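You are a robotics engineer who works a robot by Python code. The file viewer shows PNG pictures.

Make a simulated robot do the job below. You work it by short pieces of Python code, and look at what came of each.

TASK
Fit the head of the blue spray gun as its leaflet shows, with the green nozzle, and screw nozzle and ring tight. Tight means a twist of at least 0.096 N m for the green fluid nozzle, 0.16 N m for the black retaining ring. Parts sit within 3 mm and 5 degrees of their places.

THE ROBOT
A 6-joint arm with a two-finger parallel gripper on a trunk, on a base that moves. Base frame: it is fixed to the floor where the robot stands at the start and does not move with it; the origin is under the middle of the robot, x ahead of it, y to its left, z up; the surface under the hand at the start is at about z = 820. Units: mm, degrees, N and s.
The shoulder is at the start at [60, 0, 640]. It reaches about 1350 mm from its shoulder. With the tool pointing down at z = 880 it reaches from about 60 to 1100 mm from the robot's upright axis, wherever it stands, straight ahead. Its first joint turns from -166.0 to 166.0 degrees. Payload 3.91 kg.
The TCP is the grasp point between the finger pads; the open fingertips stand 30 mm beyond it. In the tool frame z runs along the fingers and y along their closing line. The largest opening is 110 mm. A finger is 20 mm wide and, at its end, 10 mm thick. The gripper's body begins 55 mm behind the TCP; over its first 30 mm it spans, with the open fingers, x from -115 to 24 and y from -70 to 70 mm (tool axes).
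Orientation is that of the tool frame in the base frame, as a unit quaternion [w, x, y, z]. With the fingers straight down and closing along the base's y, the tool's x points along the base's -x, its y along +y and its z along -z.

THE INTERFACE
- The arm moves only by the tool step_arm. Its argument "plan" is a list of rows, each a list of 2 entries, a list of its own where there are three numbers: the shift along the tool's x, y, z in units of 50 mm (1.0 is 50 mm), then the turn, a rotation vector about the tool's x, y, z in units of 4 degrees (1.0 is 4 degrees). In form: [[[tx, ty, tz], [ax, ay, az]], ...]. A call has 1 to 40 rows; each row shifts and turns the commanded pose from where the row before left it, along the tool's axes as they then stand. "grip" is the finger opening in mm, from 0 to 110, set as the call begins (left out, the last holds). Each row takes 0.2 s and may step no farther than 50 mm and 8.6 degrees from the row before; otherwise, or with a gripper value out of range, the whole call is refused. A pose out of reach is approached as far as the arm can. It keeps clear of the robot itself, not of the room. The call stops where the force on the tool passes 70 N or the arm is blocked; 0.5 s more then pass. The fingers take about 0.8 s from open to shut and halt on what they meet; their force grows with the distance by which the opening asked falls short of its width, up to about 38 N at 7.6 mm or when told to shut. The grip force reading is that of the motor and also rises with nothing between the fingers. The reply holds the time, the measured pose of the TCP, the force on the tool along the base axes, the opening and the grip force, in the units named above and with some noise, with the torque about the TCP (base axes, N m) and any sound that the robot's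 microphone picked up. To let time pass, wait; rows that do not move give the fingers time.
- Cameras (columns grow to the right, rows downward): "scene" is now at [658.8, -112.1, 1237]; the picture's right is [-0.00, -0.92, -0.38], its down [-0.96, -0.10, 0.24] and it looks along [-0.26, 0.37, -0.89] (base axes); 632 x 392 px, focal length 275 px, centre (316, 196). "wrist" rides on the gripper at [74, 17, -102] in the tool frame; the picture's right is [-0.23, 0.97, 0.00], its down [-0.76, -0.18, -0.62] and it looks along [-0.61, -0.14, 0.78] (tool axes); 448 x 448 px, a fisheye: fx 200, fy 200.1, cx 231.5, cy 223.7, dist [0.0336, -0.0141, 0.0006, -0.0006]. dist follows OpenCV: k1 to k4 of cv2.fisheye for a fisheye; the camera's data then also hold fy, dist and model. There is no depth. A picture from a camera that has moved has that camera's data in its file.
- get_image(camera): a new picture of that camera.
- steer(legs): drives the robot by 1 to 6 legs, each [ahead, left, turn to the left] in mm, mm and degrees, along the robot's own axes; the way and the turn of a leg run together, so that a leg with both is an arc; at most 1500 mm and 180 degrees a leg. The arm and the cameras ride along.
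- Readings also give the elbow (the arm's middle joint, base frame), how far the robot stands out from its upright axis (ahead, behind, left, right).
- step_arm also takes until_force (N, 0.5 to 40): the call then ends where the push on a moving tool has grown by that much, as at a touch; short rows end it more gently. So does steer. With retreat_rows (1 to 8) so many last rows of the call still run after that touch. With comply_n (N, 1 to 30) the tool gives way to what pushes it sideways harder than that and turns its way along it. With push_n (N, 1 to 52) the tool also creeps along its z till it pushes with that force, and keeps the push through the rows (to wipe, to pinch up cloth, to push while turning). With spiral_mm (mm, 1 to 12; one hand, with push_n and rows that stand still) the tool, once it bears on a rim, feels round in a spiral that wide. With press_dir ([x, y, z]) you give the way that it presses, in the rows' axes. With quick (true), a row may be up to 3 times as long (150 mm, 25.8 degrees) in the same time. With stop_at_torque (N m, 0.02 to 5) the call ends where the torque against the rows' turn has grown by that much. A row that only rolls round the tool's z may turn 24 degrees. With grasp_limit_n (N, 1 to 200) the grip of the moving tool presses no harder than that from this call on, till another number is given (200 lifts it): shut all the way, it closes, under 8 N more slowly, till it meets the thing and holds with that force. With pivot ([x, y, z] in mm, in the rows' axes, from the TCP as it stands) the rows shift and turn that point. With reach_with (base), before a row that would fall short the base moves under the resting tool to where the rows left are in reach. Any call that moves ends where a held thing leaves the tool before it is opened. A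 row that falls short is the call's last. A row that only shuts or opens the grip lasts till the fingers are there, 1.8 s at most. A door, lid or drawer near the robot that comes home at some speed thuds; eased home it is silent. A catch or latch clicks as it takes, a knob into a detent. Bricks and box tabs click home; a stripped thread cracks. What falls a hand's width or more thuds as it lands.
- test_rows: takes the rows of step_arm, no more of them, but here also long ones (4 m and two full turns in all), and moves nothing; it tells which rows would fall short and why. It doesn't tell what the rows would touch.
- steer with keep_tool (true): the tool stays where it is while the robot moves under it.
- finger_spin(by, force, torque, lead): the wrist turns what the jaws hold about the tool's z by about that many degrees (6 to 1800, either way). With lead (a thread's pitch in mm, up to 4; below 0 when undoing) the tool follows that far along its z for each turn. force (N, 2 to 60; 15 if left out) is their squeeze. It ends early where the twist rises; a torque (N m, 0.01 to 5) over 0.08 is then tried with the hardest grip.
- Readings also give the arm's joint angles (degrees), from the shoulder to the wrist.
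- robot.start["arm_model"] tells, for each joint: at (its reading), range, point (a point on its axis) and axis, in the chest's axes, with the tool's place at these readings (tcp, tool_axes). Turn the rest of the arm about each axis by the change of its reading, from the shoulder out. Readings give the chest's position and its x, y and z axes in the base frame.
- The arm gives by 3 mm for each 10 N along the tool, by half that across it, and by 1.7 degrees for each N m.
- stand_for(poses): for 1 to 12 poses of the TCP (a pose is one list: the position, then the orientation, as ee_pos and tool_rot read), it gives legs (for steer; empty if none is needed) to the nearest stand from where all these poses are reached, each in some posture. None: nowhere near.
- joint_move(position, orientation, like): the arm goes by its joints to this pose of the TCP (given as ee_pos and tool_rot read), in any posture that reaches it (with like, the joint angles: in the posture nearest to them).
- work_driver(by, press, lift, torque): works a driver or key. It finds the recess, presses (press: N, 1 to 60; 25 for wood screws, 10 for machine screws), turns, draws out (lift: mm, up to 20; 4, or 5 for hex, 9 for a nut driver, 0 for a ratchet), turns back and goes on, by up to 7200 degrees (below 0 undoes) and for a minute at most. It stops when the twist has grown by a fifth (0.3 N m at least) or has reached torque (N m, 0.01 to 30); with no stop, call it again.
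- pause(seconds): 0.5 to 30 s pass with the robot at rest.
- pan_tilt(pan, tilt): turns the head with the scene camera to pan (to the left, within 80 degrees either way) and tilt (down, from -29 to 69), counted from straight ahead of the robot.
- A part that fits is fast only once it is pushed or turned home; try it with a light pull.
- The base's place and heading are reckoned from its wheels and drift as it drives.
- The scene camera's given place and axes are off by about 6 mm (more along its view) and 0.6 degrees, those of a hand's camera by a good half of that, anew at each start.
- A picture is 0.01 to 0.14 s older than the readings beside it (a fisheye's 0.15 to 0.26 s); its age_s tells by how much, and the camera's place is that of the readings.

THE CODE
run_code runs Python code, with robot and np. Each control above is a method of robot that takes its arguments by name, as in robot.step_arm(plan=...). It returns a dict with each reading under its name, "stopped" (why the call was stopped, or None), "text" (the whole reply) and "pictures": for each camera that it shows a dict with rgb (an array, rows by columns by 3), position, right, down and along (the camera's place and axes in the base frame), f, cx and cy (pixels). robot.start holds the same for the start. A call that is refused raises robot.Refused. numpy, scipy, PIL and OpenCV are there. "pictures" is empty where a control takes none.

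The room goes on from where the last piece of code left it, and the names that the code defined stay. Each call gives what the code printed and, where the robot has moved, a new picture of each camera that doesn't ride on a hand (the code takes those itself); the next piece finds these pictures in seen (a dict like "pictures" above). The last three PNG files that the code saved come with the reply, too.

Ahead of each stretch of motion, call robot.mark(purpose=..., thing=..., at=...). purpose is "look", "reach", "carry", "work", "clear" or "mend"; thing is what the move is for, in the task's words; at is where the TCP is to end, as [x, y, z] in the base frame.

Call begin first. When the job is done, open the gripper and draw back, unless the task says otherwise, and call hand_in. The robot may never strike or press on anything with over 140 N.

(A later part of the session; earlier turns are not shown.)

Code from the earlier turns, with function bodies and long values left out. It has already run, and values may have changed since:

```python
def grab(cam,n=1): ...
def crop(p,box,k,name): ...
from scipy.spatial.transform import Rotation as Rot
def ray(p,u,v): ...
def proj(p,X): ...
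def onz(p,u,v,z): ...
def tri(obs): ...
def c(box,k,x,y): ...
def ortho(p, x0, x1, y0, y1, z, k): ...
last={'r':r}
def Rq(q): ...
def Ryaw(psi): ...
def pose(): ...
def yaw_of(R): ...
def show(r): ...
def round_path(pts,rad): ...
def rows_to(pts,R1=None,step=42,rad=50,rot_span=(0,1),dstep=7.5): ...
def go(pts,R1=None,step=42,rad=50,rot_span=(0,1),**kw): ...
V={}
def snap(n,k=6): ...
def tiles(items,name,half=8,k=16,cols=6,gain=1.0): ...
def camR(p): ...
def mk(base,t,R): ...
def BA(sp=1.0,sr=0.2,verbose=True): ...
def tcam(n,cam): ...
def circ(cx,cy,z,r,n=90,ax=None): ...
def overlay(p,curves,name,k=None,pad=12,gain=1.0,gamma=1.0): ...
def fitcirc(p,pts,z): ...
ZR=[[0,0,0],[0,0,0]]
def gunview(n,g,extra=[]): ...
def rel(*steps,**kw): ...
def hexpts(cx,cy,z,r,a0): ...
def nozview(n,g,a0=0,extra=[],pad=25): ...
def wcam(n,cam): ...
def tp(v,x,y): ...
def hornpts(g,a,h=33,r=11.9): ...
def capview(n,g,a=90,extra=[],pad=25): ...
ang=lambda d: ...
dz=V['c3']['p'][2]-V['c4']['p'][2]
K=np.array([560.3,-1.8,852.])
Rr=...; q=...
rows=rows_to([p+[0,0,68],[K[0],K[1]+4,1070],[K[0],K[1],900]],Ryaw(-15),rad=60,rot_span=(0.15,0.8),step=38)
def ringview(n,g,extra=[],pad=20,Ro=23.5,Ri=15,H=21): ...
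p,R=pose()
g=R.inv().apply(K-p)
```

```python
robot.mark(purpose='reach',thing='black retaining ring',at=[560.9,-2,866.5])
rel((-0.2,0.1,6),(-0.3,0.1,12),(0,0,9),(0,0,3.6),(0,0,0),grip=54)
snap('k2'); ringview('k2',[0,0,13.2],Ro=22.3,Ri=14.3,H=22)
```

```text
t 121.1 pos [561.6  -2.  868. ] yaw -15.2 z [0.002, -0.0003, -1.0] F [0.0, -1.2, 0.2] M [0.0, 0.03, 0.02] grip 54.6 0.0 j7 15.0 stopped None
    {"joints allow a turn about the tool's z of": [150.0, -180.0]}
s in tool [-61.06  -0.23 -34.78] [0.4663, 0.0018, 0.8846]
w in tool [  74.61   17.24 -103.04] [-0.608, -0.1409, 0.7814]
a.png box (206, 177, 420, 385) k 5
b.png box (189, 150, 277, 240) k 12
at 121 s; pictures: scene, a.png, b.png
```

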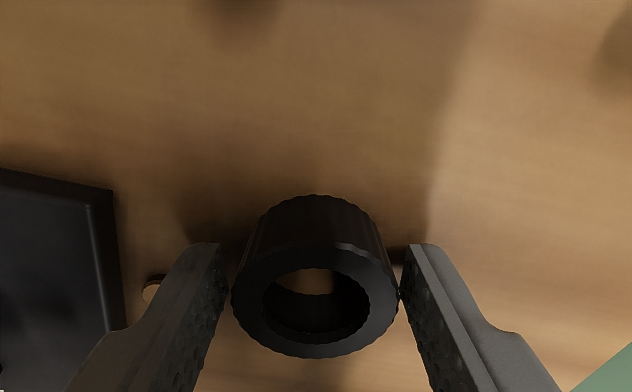

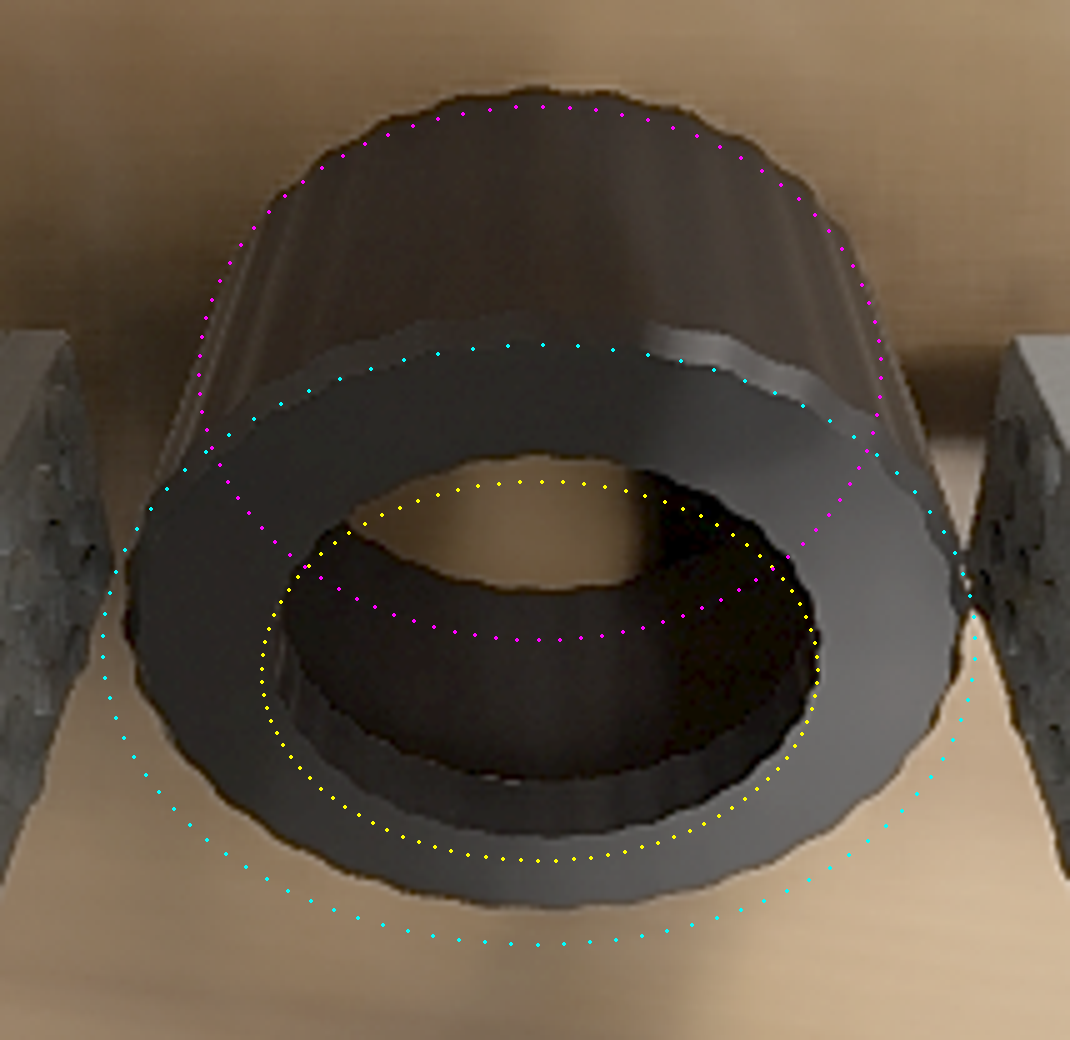

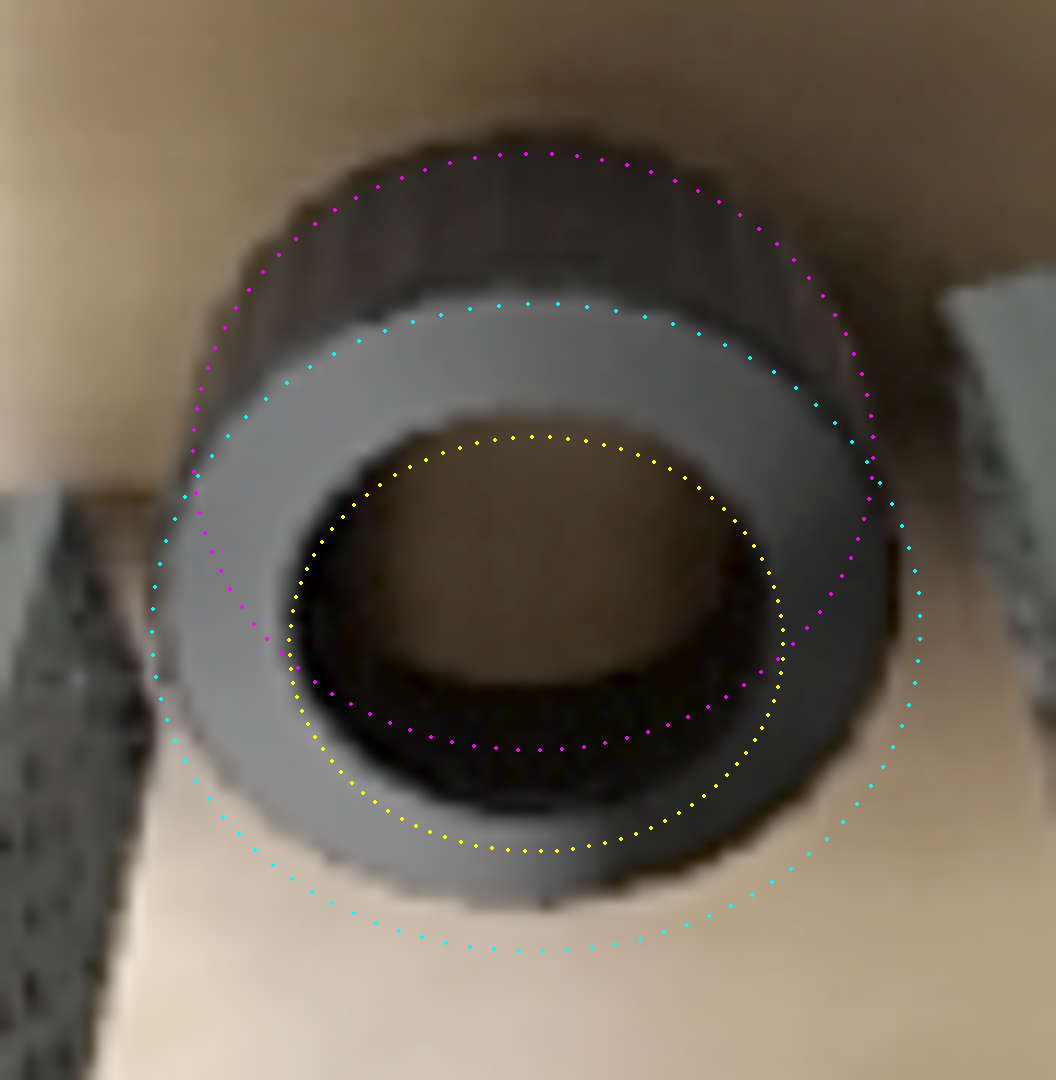

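```python
show(robot.step_arm(plan=[ZR],grip=0,grasp_limit_n=20))
if 41<last['r']['grip_width']<47:
    G=np.array([612.2,194.3,986.3]); T=np.array([G[0],G[1]+0.5,1064.])
    robot.mark(purpose='carry',thing='black retaining ring',at=[T[0],T[1],1016])
    p,R=pose()
    rows=rows_to([[p[0],p[1],1090],[T[0],T[1]-3,1100],T],Ryaw(91),rad=90,rot_span=(0.17,0.93),step=36)
    q=p.copy();Rr=R
    for a,b in rows:
        q=q+Rr.apply(np.array(a)*50); Rr=Rr*Rot.from_rotvec(np.radians(np.array(b)*4)); print(q,round(yaw_of(Rr)),'head',q+Rr.apply([-80,0,-33]))
    print(robot.test_rows(plan=rows)['text'])
```

```text
t 122.1 pos [561.4  -1.5 867.8] yaw -15.2 z [0.002, -0.0003, -1.0] F [-0.2, 0.1, -0.2] M [-0.03, -0.04, -0.01] grip 44.4 18.6 j7 15.0 stopped None
    {'mean force': [0.15, -0.14, 0.21], "joints allow a turn about the tool's z of": [150.0, -180.0]}
[561.4  -1.5 872. ] -15 head [638.55 -22.43 905.15]
[561.4   -1.5  884.59] -15 head [638.55 -22.43 917.74]
[561.4   -1.5  905.57] -15 head [638.55 -22.43 938.73]
[561.4   -1.5  926.55] -15 head [638.55 -22.43 959.71]
[561.4   -1.5  947.53] -12 head [639.63 -17.91 980.69]
[561.4   -1.5  968.51] -5 head [ 641.07   -8.07 1001.66]
[561.4   -1.5  989.49] 2 head [ 641.27    1.87 1022.63]
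[ 561.49   -1.16 1010.47] 10 head [ 640.33   12.1  1043.6 ]
[ 562.25    1.73 1031.21] 17 head [ 638.84   24.67 1064.33]
[ 564.02    8.45 1050.94] 24 head [ 637.17   40.73 1084.05]
[ 567.03   19.91 1068.15] 31 head [ 635.61   61.02 1101.25]
[ 571.19   35.76 1081.1 ] 38 head [ 634.15   85.06 1114.19]
[ 576.09   54.38 1089.3 ] 45 head [ 632.44  111.12 1122.37]
[ 581.3    74.24 1093.47] 52 head [ 630.19  137.54 1126.53]
[ 586.62   94.47 1094.97] 59 head [ 627.28  163.35 1128.01]
[ 591.95  114.75 1095.92] 67 head [ 623.75  188.14 1128.96]
[ 597.26  135.04 1096.12] 74 head [ 619.71  211.81 1129.14]
[ 602.54  155.31 1094.99] 81 head [ 615.3   234.28 1128.  ]
[ 607.69  175.28 1091.3 ] 88 head [ 610.55  255.22 1124.3 ]
[ 611.86  192.12 1080.41] 91 head [ 610.46  272.11 1113.41]
[ 612.2   194.45 1068.18] 91 head [ 610.8   274.44 1101.18]
[ 612.2  194.8 1064. ] 91 head [ 610.8   274.79 1097.  ]
every row is in reach
at 122 s; pictures: scene
```

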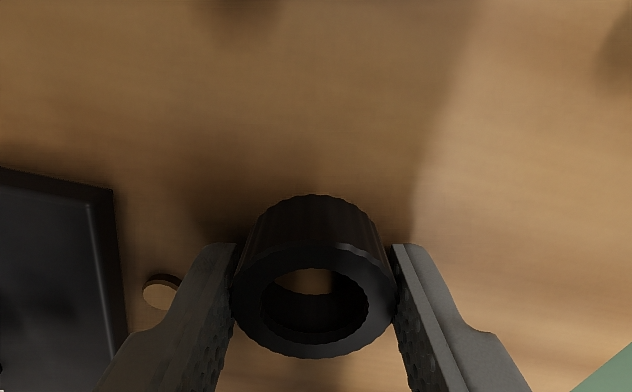

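```python
show(robot.step_arm(plan=rows+[ZR]))
snap('k3'); p,R=pose(); g=R.inv().apply(G-p); print(g)
def stack(g): return [circ(g[0],g[1],g[2]+4.8,17.1),circ(g[0],g[1],g[2]-3.2,16.6),circ(g[0],g[1],g[2]-15.2,13.8)]
ringview('k3',[0.5,0,16],Ro=22.3,Ri=14.3,H=21,extra=stack(g))
```

```text
t 127.5 pos [ 610.   195.1 1064.6] yaw 91.0 z [0.0014, -0.0014, -1.0] F [-0.7, -0.4, 0.3] M [-0.02, -0.04, 0.01] grip 44.4 18.3 j7 -71.5 stopped None
    {"joints allow a turn about the tool's z of": [240.0, -100.0]}
s in tool [-62.45  -0.61 -33.79] [0.4686, 0.0003, 0.8834]
w in tool [  73.88   16.11 -102.32] [-0.6065, -0.1395, 0.7827]
[ 0.73 -2.08 78.3 ]
a.png box (209, 139, 417, 377) k 4
b.png box (189, 137, 276, 237) k 11
at 128 s; pictures: scene, a.png, b.png
```

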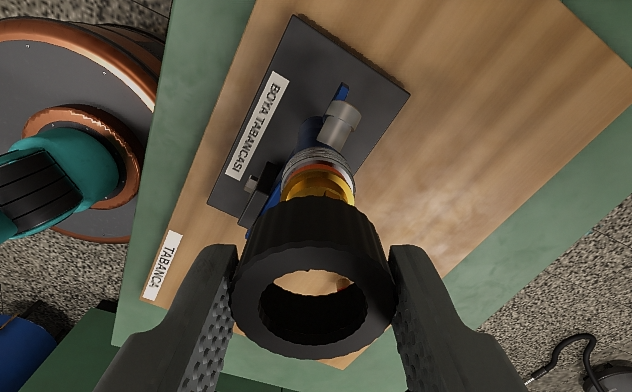

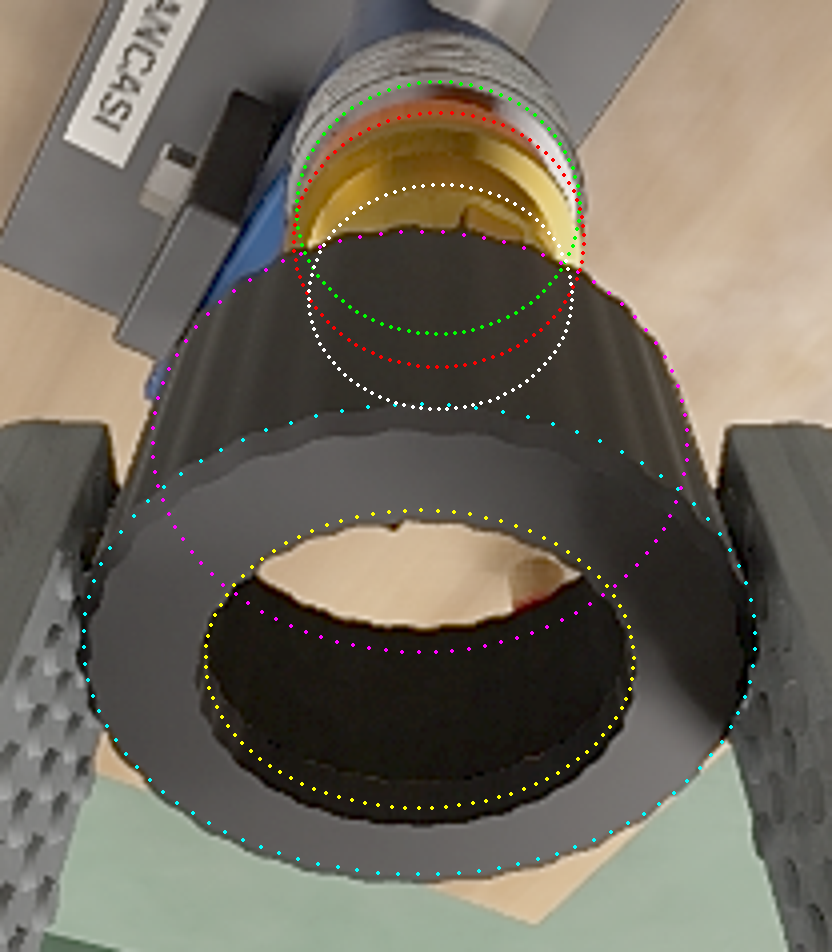

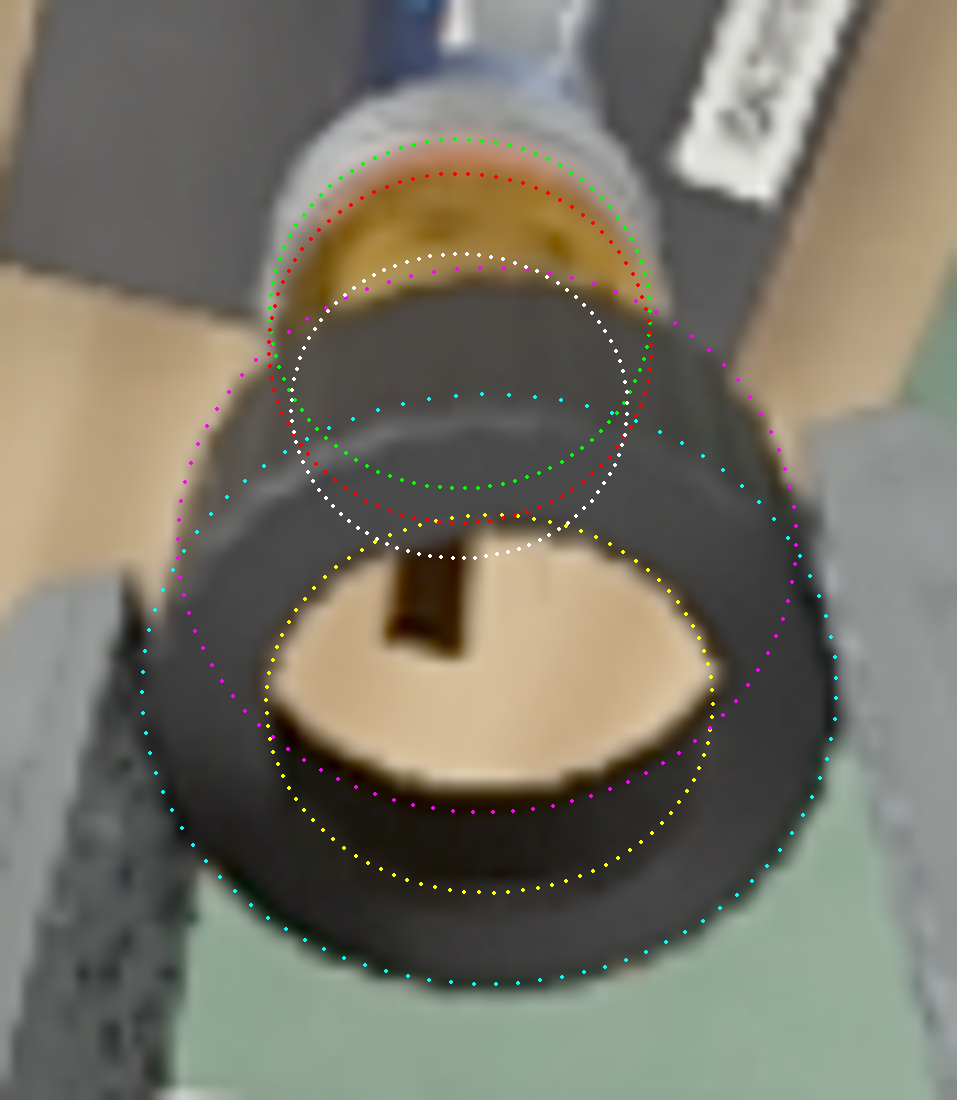

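```python
rel((0.3,-1.0,3),(0.2,-0.6,7),(0,0,7),(0,0,4),(0,0,0))
snap('k4'); g=np.array([0.4,0.15,57])
def hornw(g,n,deg=62.3): return hornpts([g[0],g[1],g[2]-3.2],-(deg-yaw_of(V[n]['R'])),h=32,r=11.6)
ringview('k4',[0.4,0.15,14.6],Ro=22.3,Ri=14.3,H=22,extra=stack(g)+[hornw(g,'k4')],pad=12)
```

```text
t 128.7 pos [ 610.6  193.7 1043.8] yaw 91.0 z [0.0014, -0.0014, -1.0] F [0.4, -0.1, 0.0] M [0.0, 0.0, 0.02] grip 44.4 18.1 j7 -71.6 stopped None
    {"joints allow a turn about the tool's z of": [240.0, -100.0]}
s in tool [-63.06  -0.42 -33.09] [0.4689, 0.0006, 0.8833]
w in tool [  73.39   15.4  -101.42] [-0.6065, -0.1385, 0.7829]
a.png box (215, 165, 410, 373) k 5
b.png box (189, 144, 277, 239) k 11
at 129 s; pictures: scene, a.png, b.png
```

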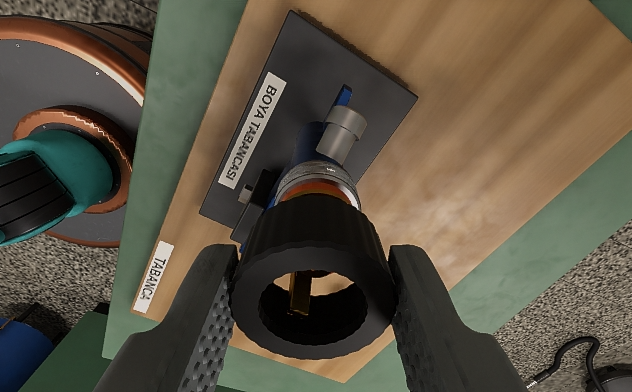

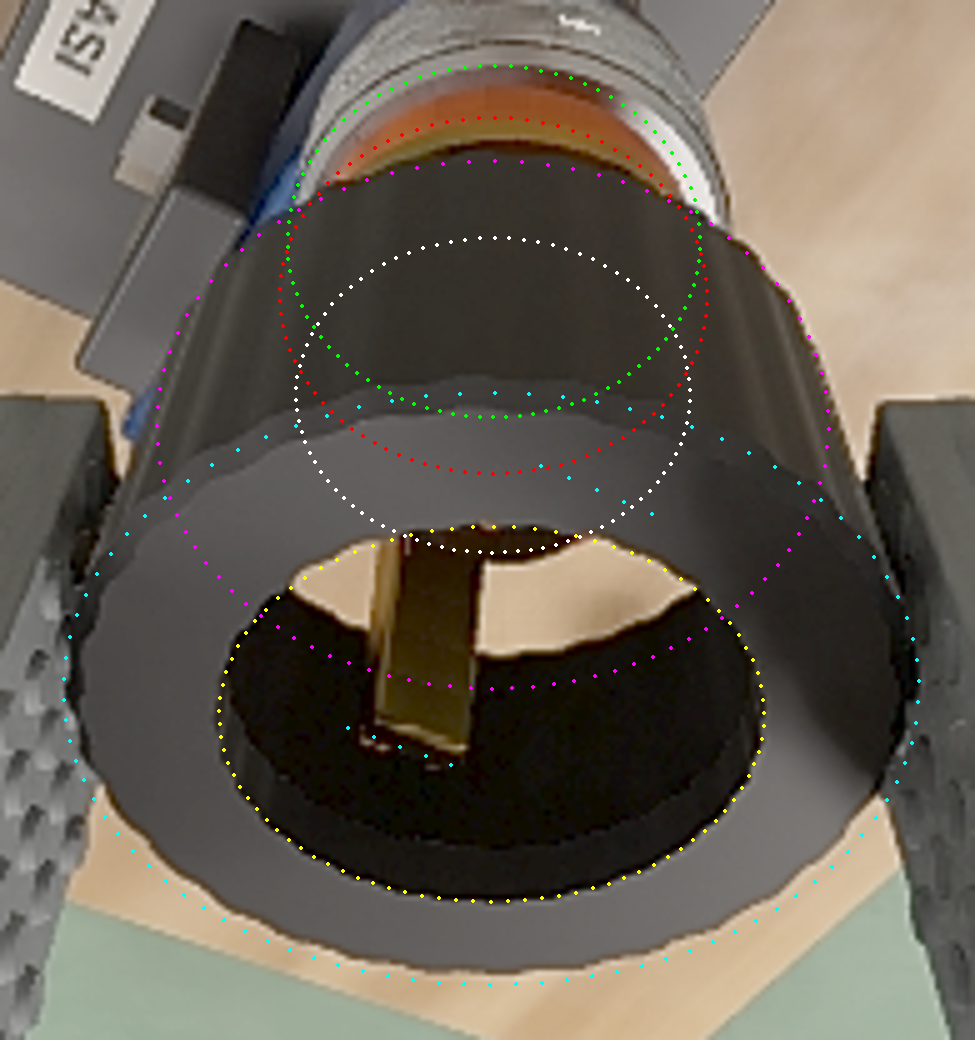

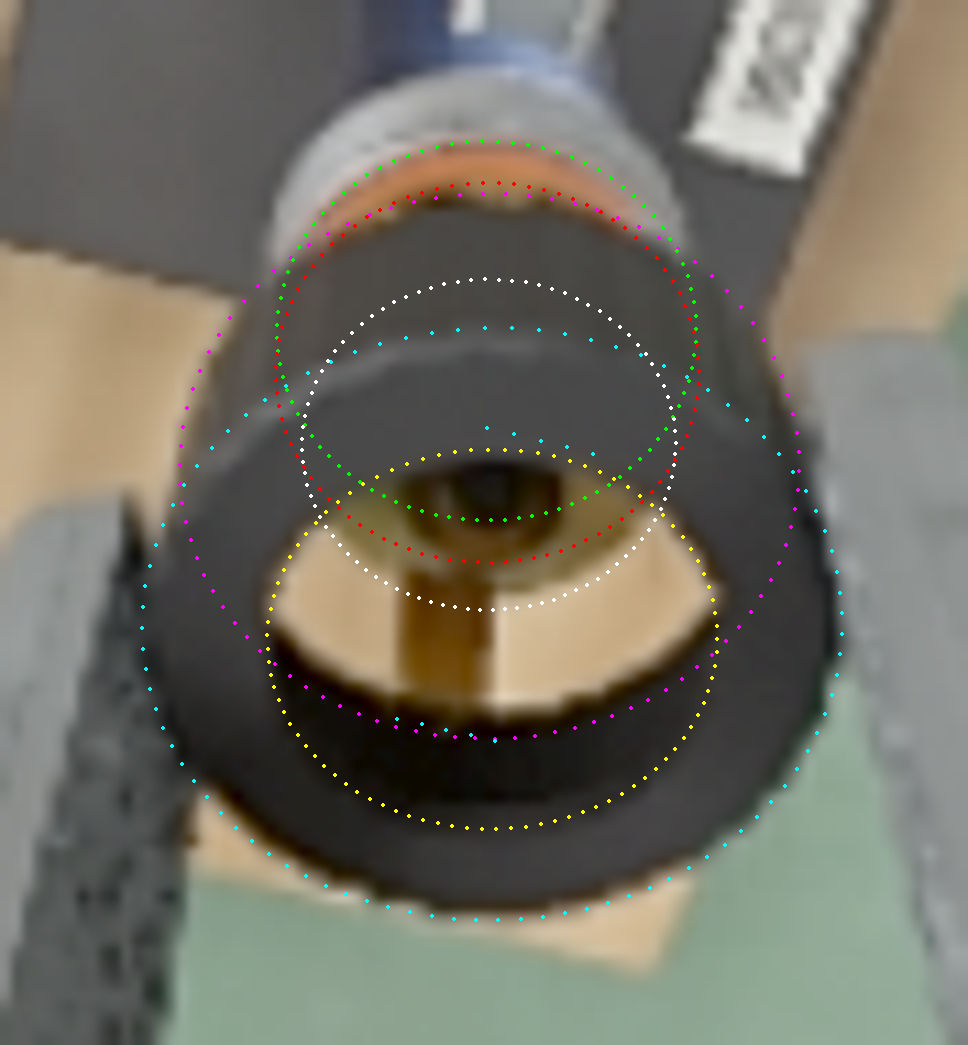

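```python
rel((0.5,-0.85,1),(0,0,2),(0,0,2),(0,0,2.5),(0,0,3.5),(0,0,3.5),(0,0,3.5),(0,0,2),(0,0,0),until_force=3)
snap('k5'); dz=V['k4']['p'][2]-V['k5']['p'][2]; print(dz); g=np.array([0.4,0.15,57.3-20 if last['r']['stopped'] is None else 57.3-dz])
ringview('k5',[0.4,0.15,14.6],Ro=22.3,Ri=14.3,H=22,extra=[circ(g[0],g[1],g[2]-15.2,13.8),circ(g[0],g[1],g[2]-24.7,6,40),hornw(g,'k5'),circ(g[0],g[1],g[2]+6.3,18.7),circ(g[0],g[1],g[2]+19,18.7)],pad=12)
```

```text
t 130.7 pos [ 613.2  194.1 1023.7] yaw 91.0 z [0.0014, -0.0014, -1.0] F [0.7, 0.1, -0.4] M [-0.03, -0.02, 0.02] grip 44.4 17.8 j7 -71.8 stopped None
    {"joints allow a turn about the tool's z of": [240.0, -100.0]}
s in tool [-60.86   0.02 -33.39] [0.4685, 0.0004, 0.8835]
w in tool [  75.48   15.84 -101.21] [-0.6065, -0.1396, 0.7827]
20.09999999999991
a.png box (215, 167, 410, 399) k 4
b.png box (189, 144, 277, 239) k 11
at 131 s; pictures: scene, a.png, b.png
```

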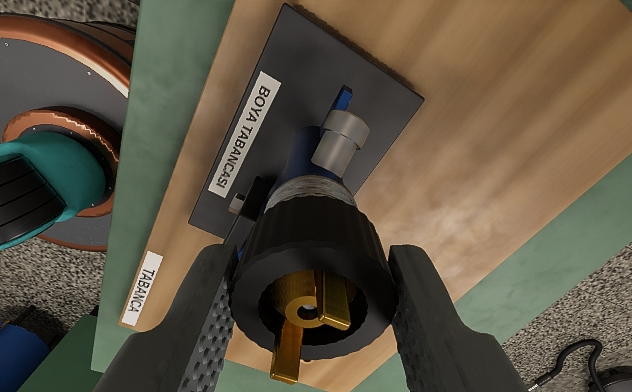

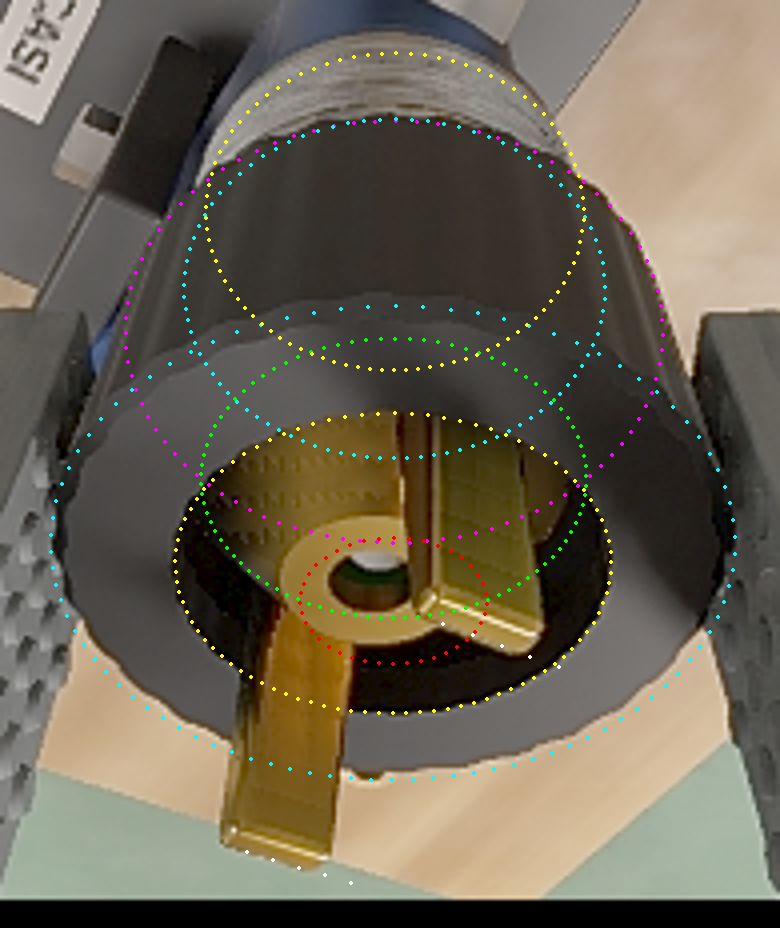

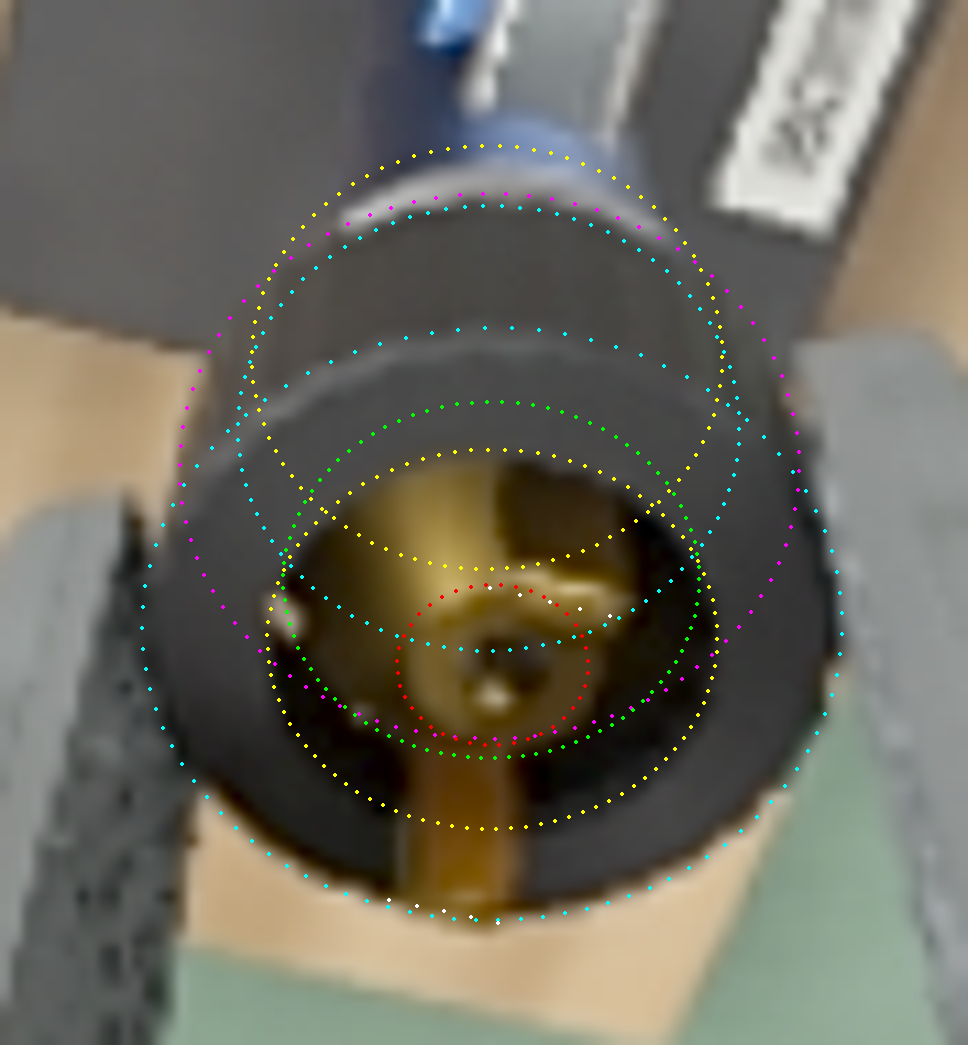

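```python
rel((-0.5,0.9,0.5),*[(0,0,1.1)]*11,until_force=4)
snap('k6'); dz=V['k5']['p'][2]-V['k6']['p'][2]; print(dz); g=np.array([0.4,0.15,38.4-dz])
def kview(n,g): ringview(n,[0.4,0.15,14.6],Ro=22.3,Ri=14.3,H=22,extra=[circ(g[0],g[1],g[2]-15.2,13.8),circ(g[0],g[1],g[2]-24.7,6,40),hornw(g,n),circ(g[0],g[1],g[2]+19,18.7)],pad=12)
kview('k6',g)
```

```text
t 132.9 pos [ 611.7  193.8 1016.1] yaw 91.0 z [0.0014, 0.0014, -1.0] F [-0.7, 0.7, 0.9] M [0.01, 0.03, 0.03] grip 44.4 17.7 j7 -71.7 stopped stopped in row 8: the force on the tool changed by as much as was asked; the commanded pose now lies on the row's line, as far along as the tool got
    {"joints allow a turn about the tool's z of": [240.0, -100.0], 'stopped in row 8': "the force on the tool changed by as much as was asked; the commanded pose now lies on the row's line, as far along as the tool got"}
s in tool [-62.55  -0.71 -34.71] [0.4703, 0.0004, 0.8825]
w in tool [  73.19   16.1  -105.23] [-0.6064, -0.139, 0.783]
7.600000000000023
a.png box (215, 175, 410, 430) k 4
b.png box (189, 147, 277, 245) k 11
at 133 s; pictures: scene, a.png, b.png
```

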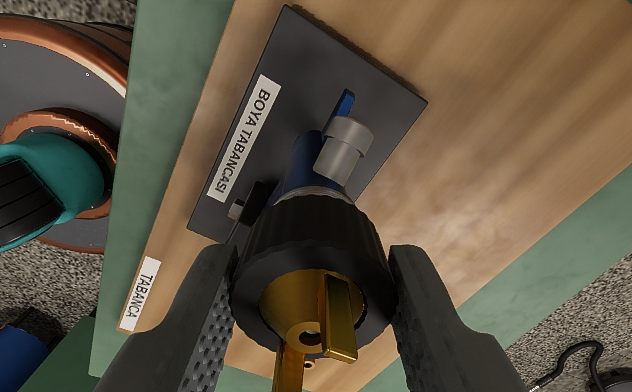

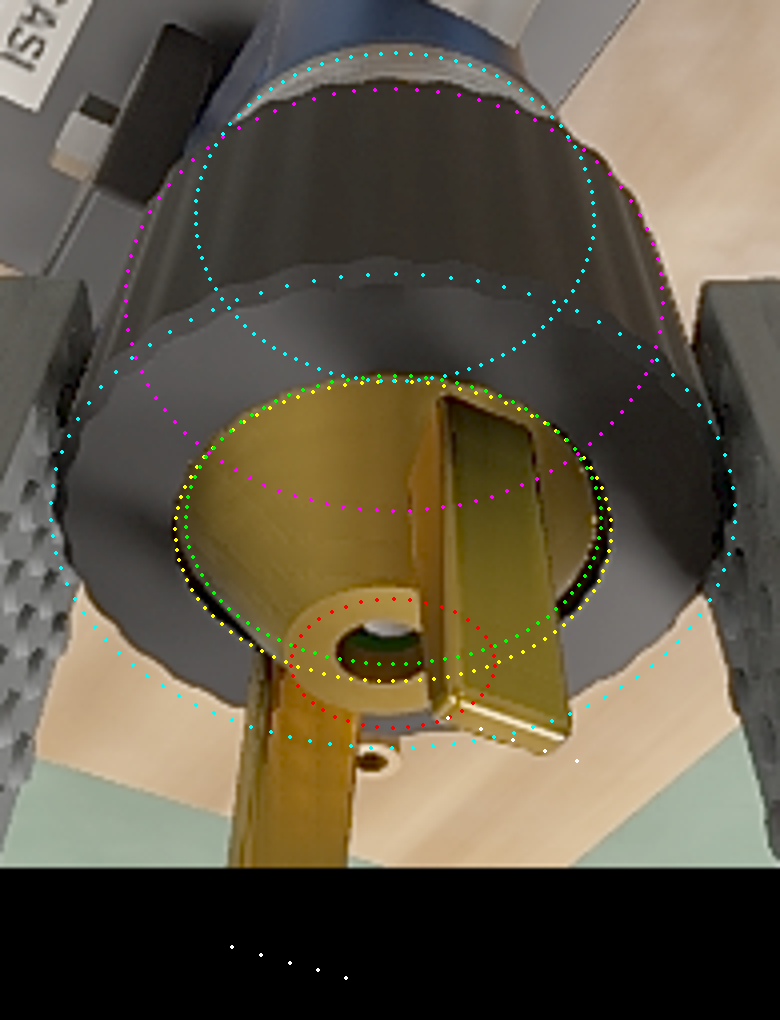

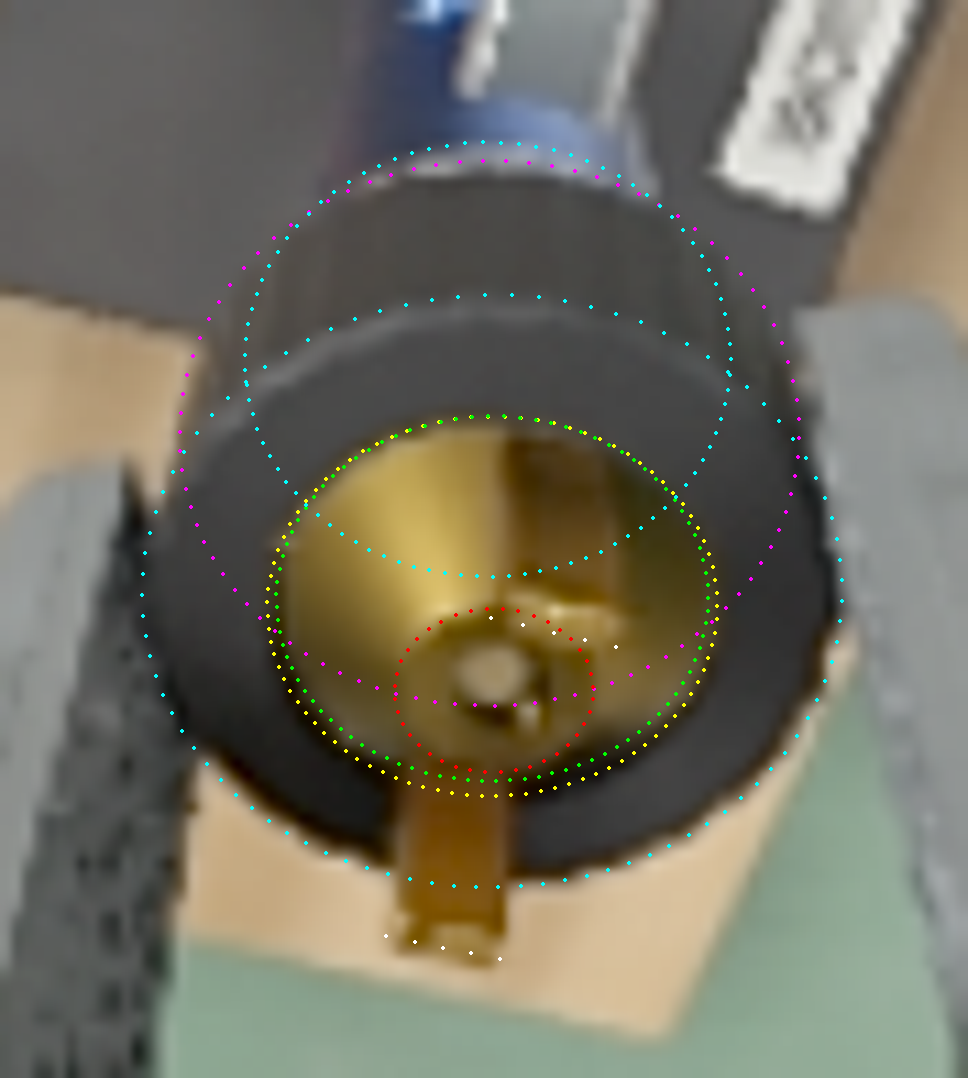

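```python
robot.mark(purpose='work',thing='black retaining ring',at=[612,194.2,1010])
rel(*[(0,0,0,a) for a in [0,10]+[20]*10+[10]],push_n=4,stop_at_torque=0.2)
snap('k7'); dz=V['k5']['p'][2]-V['k7']['p'][2]; print(dz); g=np.array([0.2,0.15,38.8-dz]); kview('k7',g)
```

```text
t 136.7 pos [ 612.2  194.1 1015.9] yaw -128.9 z [0.0045, -0.0001, -1.0] F [1.5, 1.8, 2.8] M [0.01, -0.04, 0.01] grip 44.4 17.5 j7 148.2 stopped None
    {"joints allow a turn about the tool's z of": [20.0, -320.0]}
s in tool [-61.72   0.29 -34.17] [0.4669, -0.0037, 0.8843]
w in tool [  74.33   18.84 -102.23] [-0.6092, -0.1421, 0.7802]
7.800000000000068
a.png box (215, 175, 410, 429) k 4
b.png box (189, 147, 277, 245) k 11
at 137 s; pictures: scene, a.png, b.png
```

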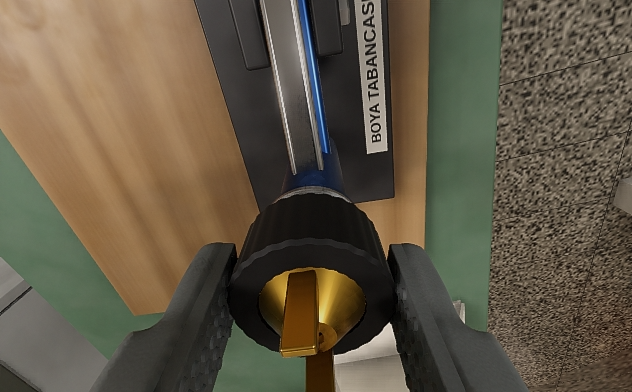

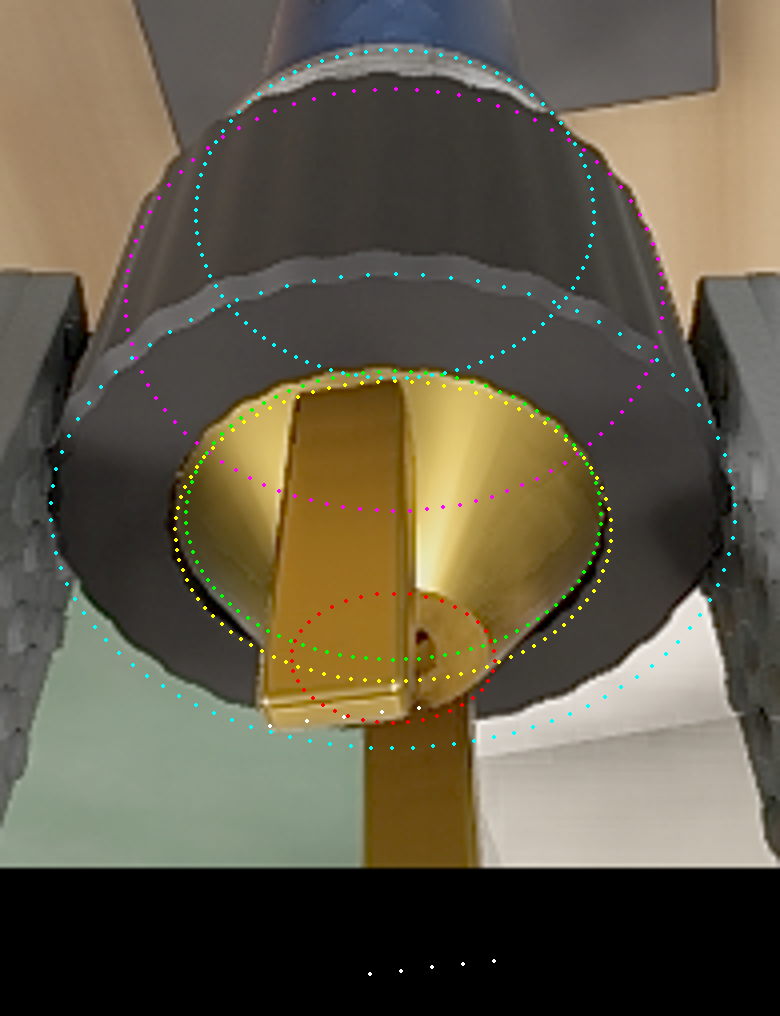

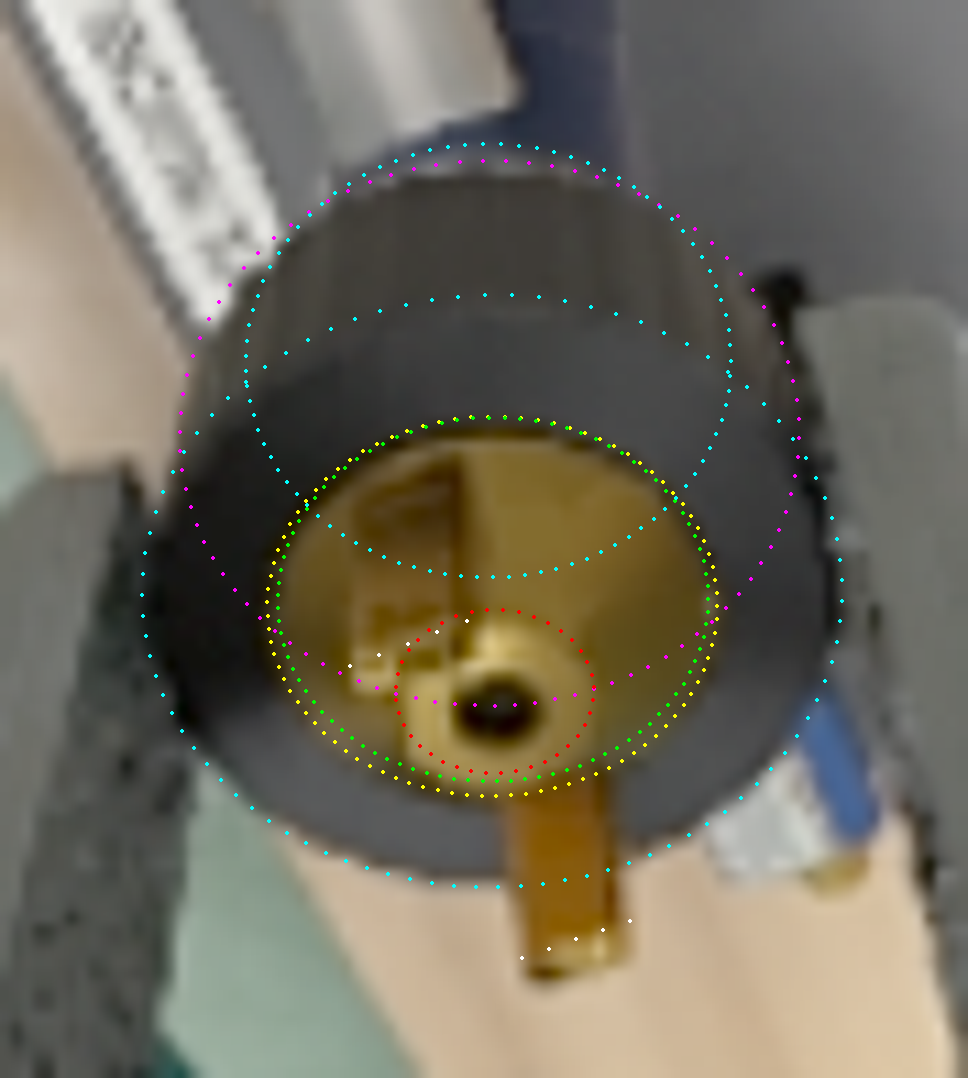

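```python
robot.mark(purpose='work',thing='black retaining ring',at=[612,194.2,1010])
r=show(robot.finger_spin(by=720,force=15,torque=0.25,lead=1.5))
snap('k8'); dz=V['k5']['p'][2]-V['k8']['p'][2]; print(dz); g=np.array([0.0,0.15,38.0-dz]); kview('k8',g)
```

```text
t 170.7 pos [ 611.8  192.8 1012.9] yaw -129.2 z [0.0019, 0.0053, -1.0] F [-0.4, 0.3, 0.3] M [-0.01, -0.02, -0.03] grip 67.4 0.1 j7 148.4 stopped None
    {'mean force': [-0.73, -0.12, -1.47], 'fingers rolled': 720.0, 'strokes': 5}
s in tool [-60.85   0.39 -34.73] [0.4676, -0.0033, 0.8839]
w in tool [  74.48   18.5  -102.84] [-0.607, -0.1451, 0.7813]
10.800000000000068
a.png box (215, 179, 410, 450) k 4
b.png box (189, 149, 277, 249) k 11
at 171 s; pictures: scene, a.png, b.png
```

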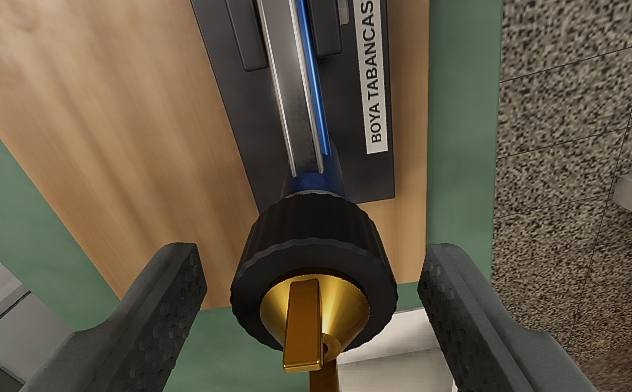

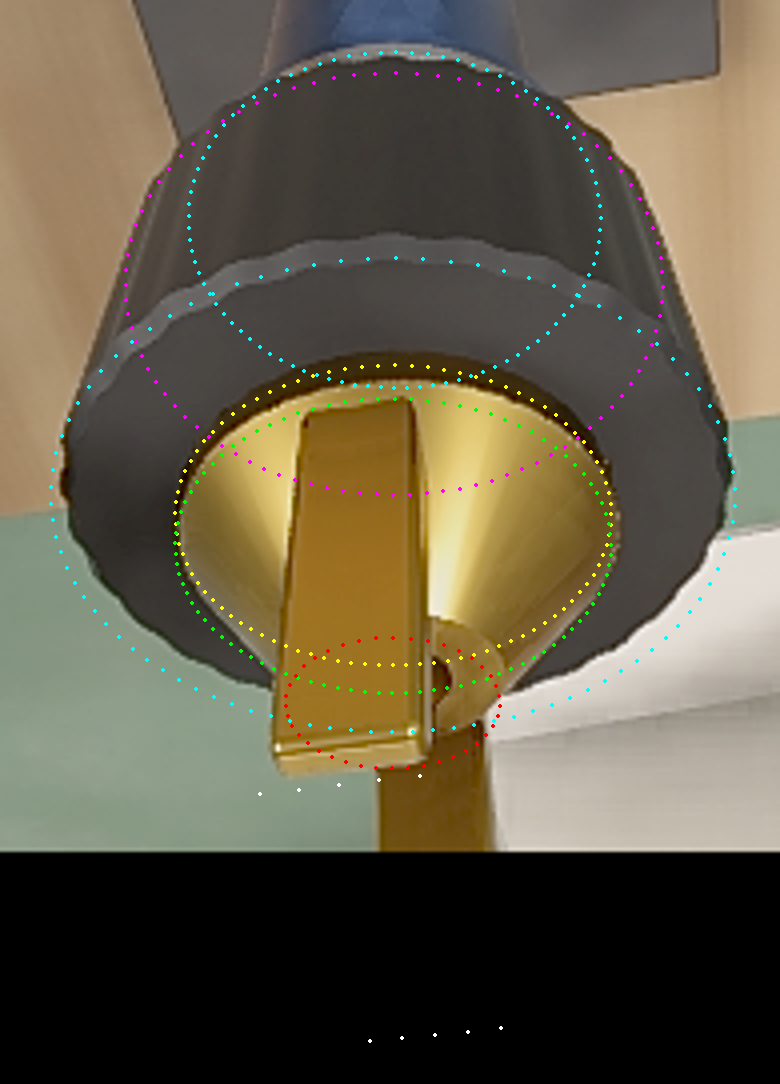

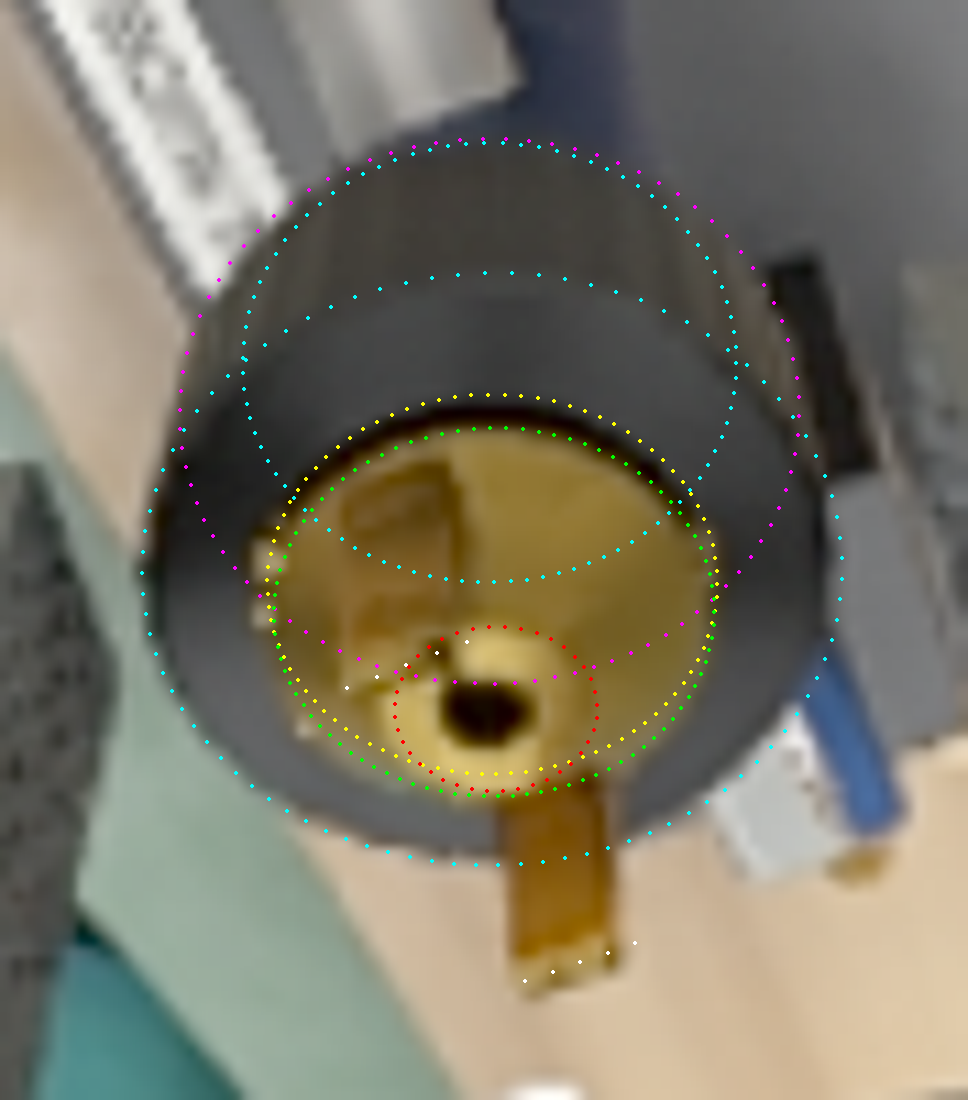

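```python
robot.mark(purpose='work',thing='black retaining ring',at=[612,194.2,1010])
r=show(robot.finger_spin(by=1080,force=15,torque=0.25,lead=1.5))
snap('k9'); dz=V['k5']['p'][2]-V['k9']['p'][2]; print(dz); g=np.array([0.0,0.15,38.8-dz]); kview('k9',g)
```

```text
t 203.8 pos [ 612.7  192.8 1011.3] yaw -15.9 z [-0.0088, 0.0093, -0.9999] F [0.1, -0.3, 0.0] M [-0.02, 0.01, 0.0] grip 67.5 0.1 j7 34.8 stopped the twist at the wrist rose to the torque asked for
    {'mean force': [-0.31, 0.2, 0.24], 'fingers rolled': 483.0, 'strokes': 5}
s in tool [-62.09   1.03 -33.68] [0.4681, -0.0003, 0.8836]
w in tool [  73.68   18.19 -101.08] [-0.6073, -0.1391, 0.7823]
12.400000000000091
a.png box (215, 180, 410, 441) k 4
b.png box (189, 149, 277, 240) k 12
at 204 s; pictures: scene, a.png, b.png
```

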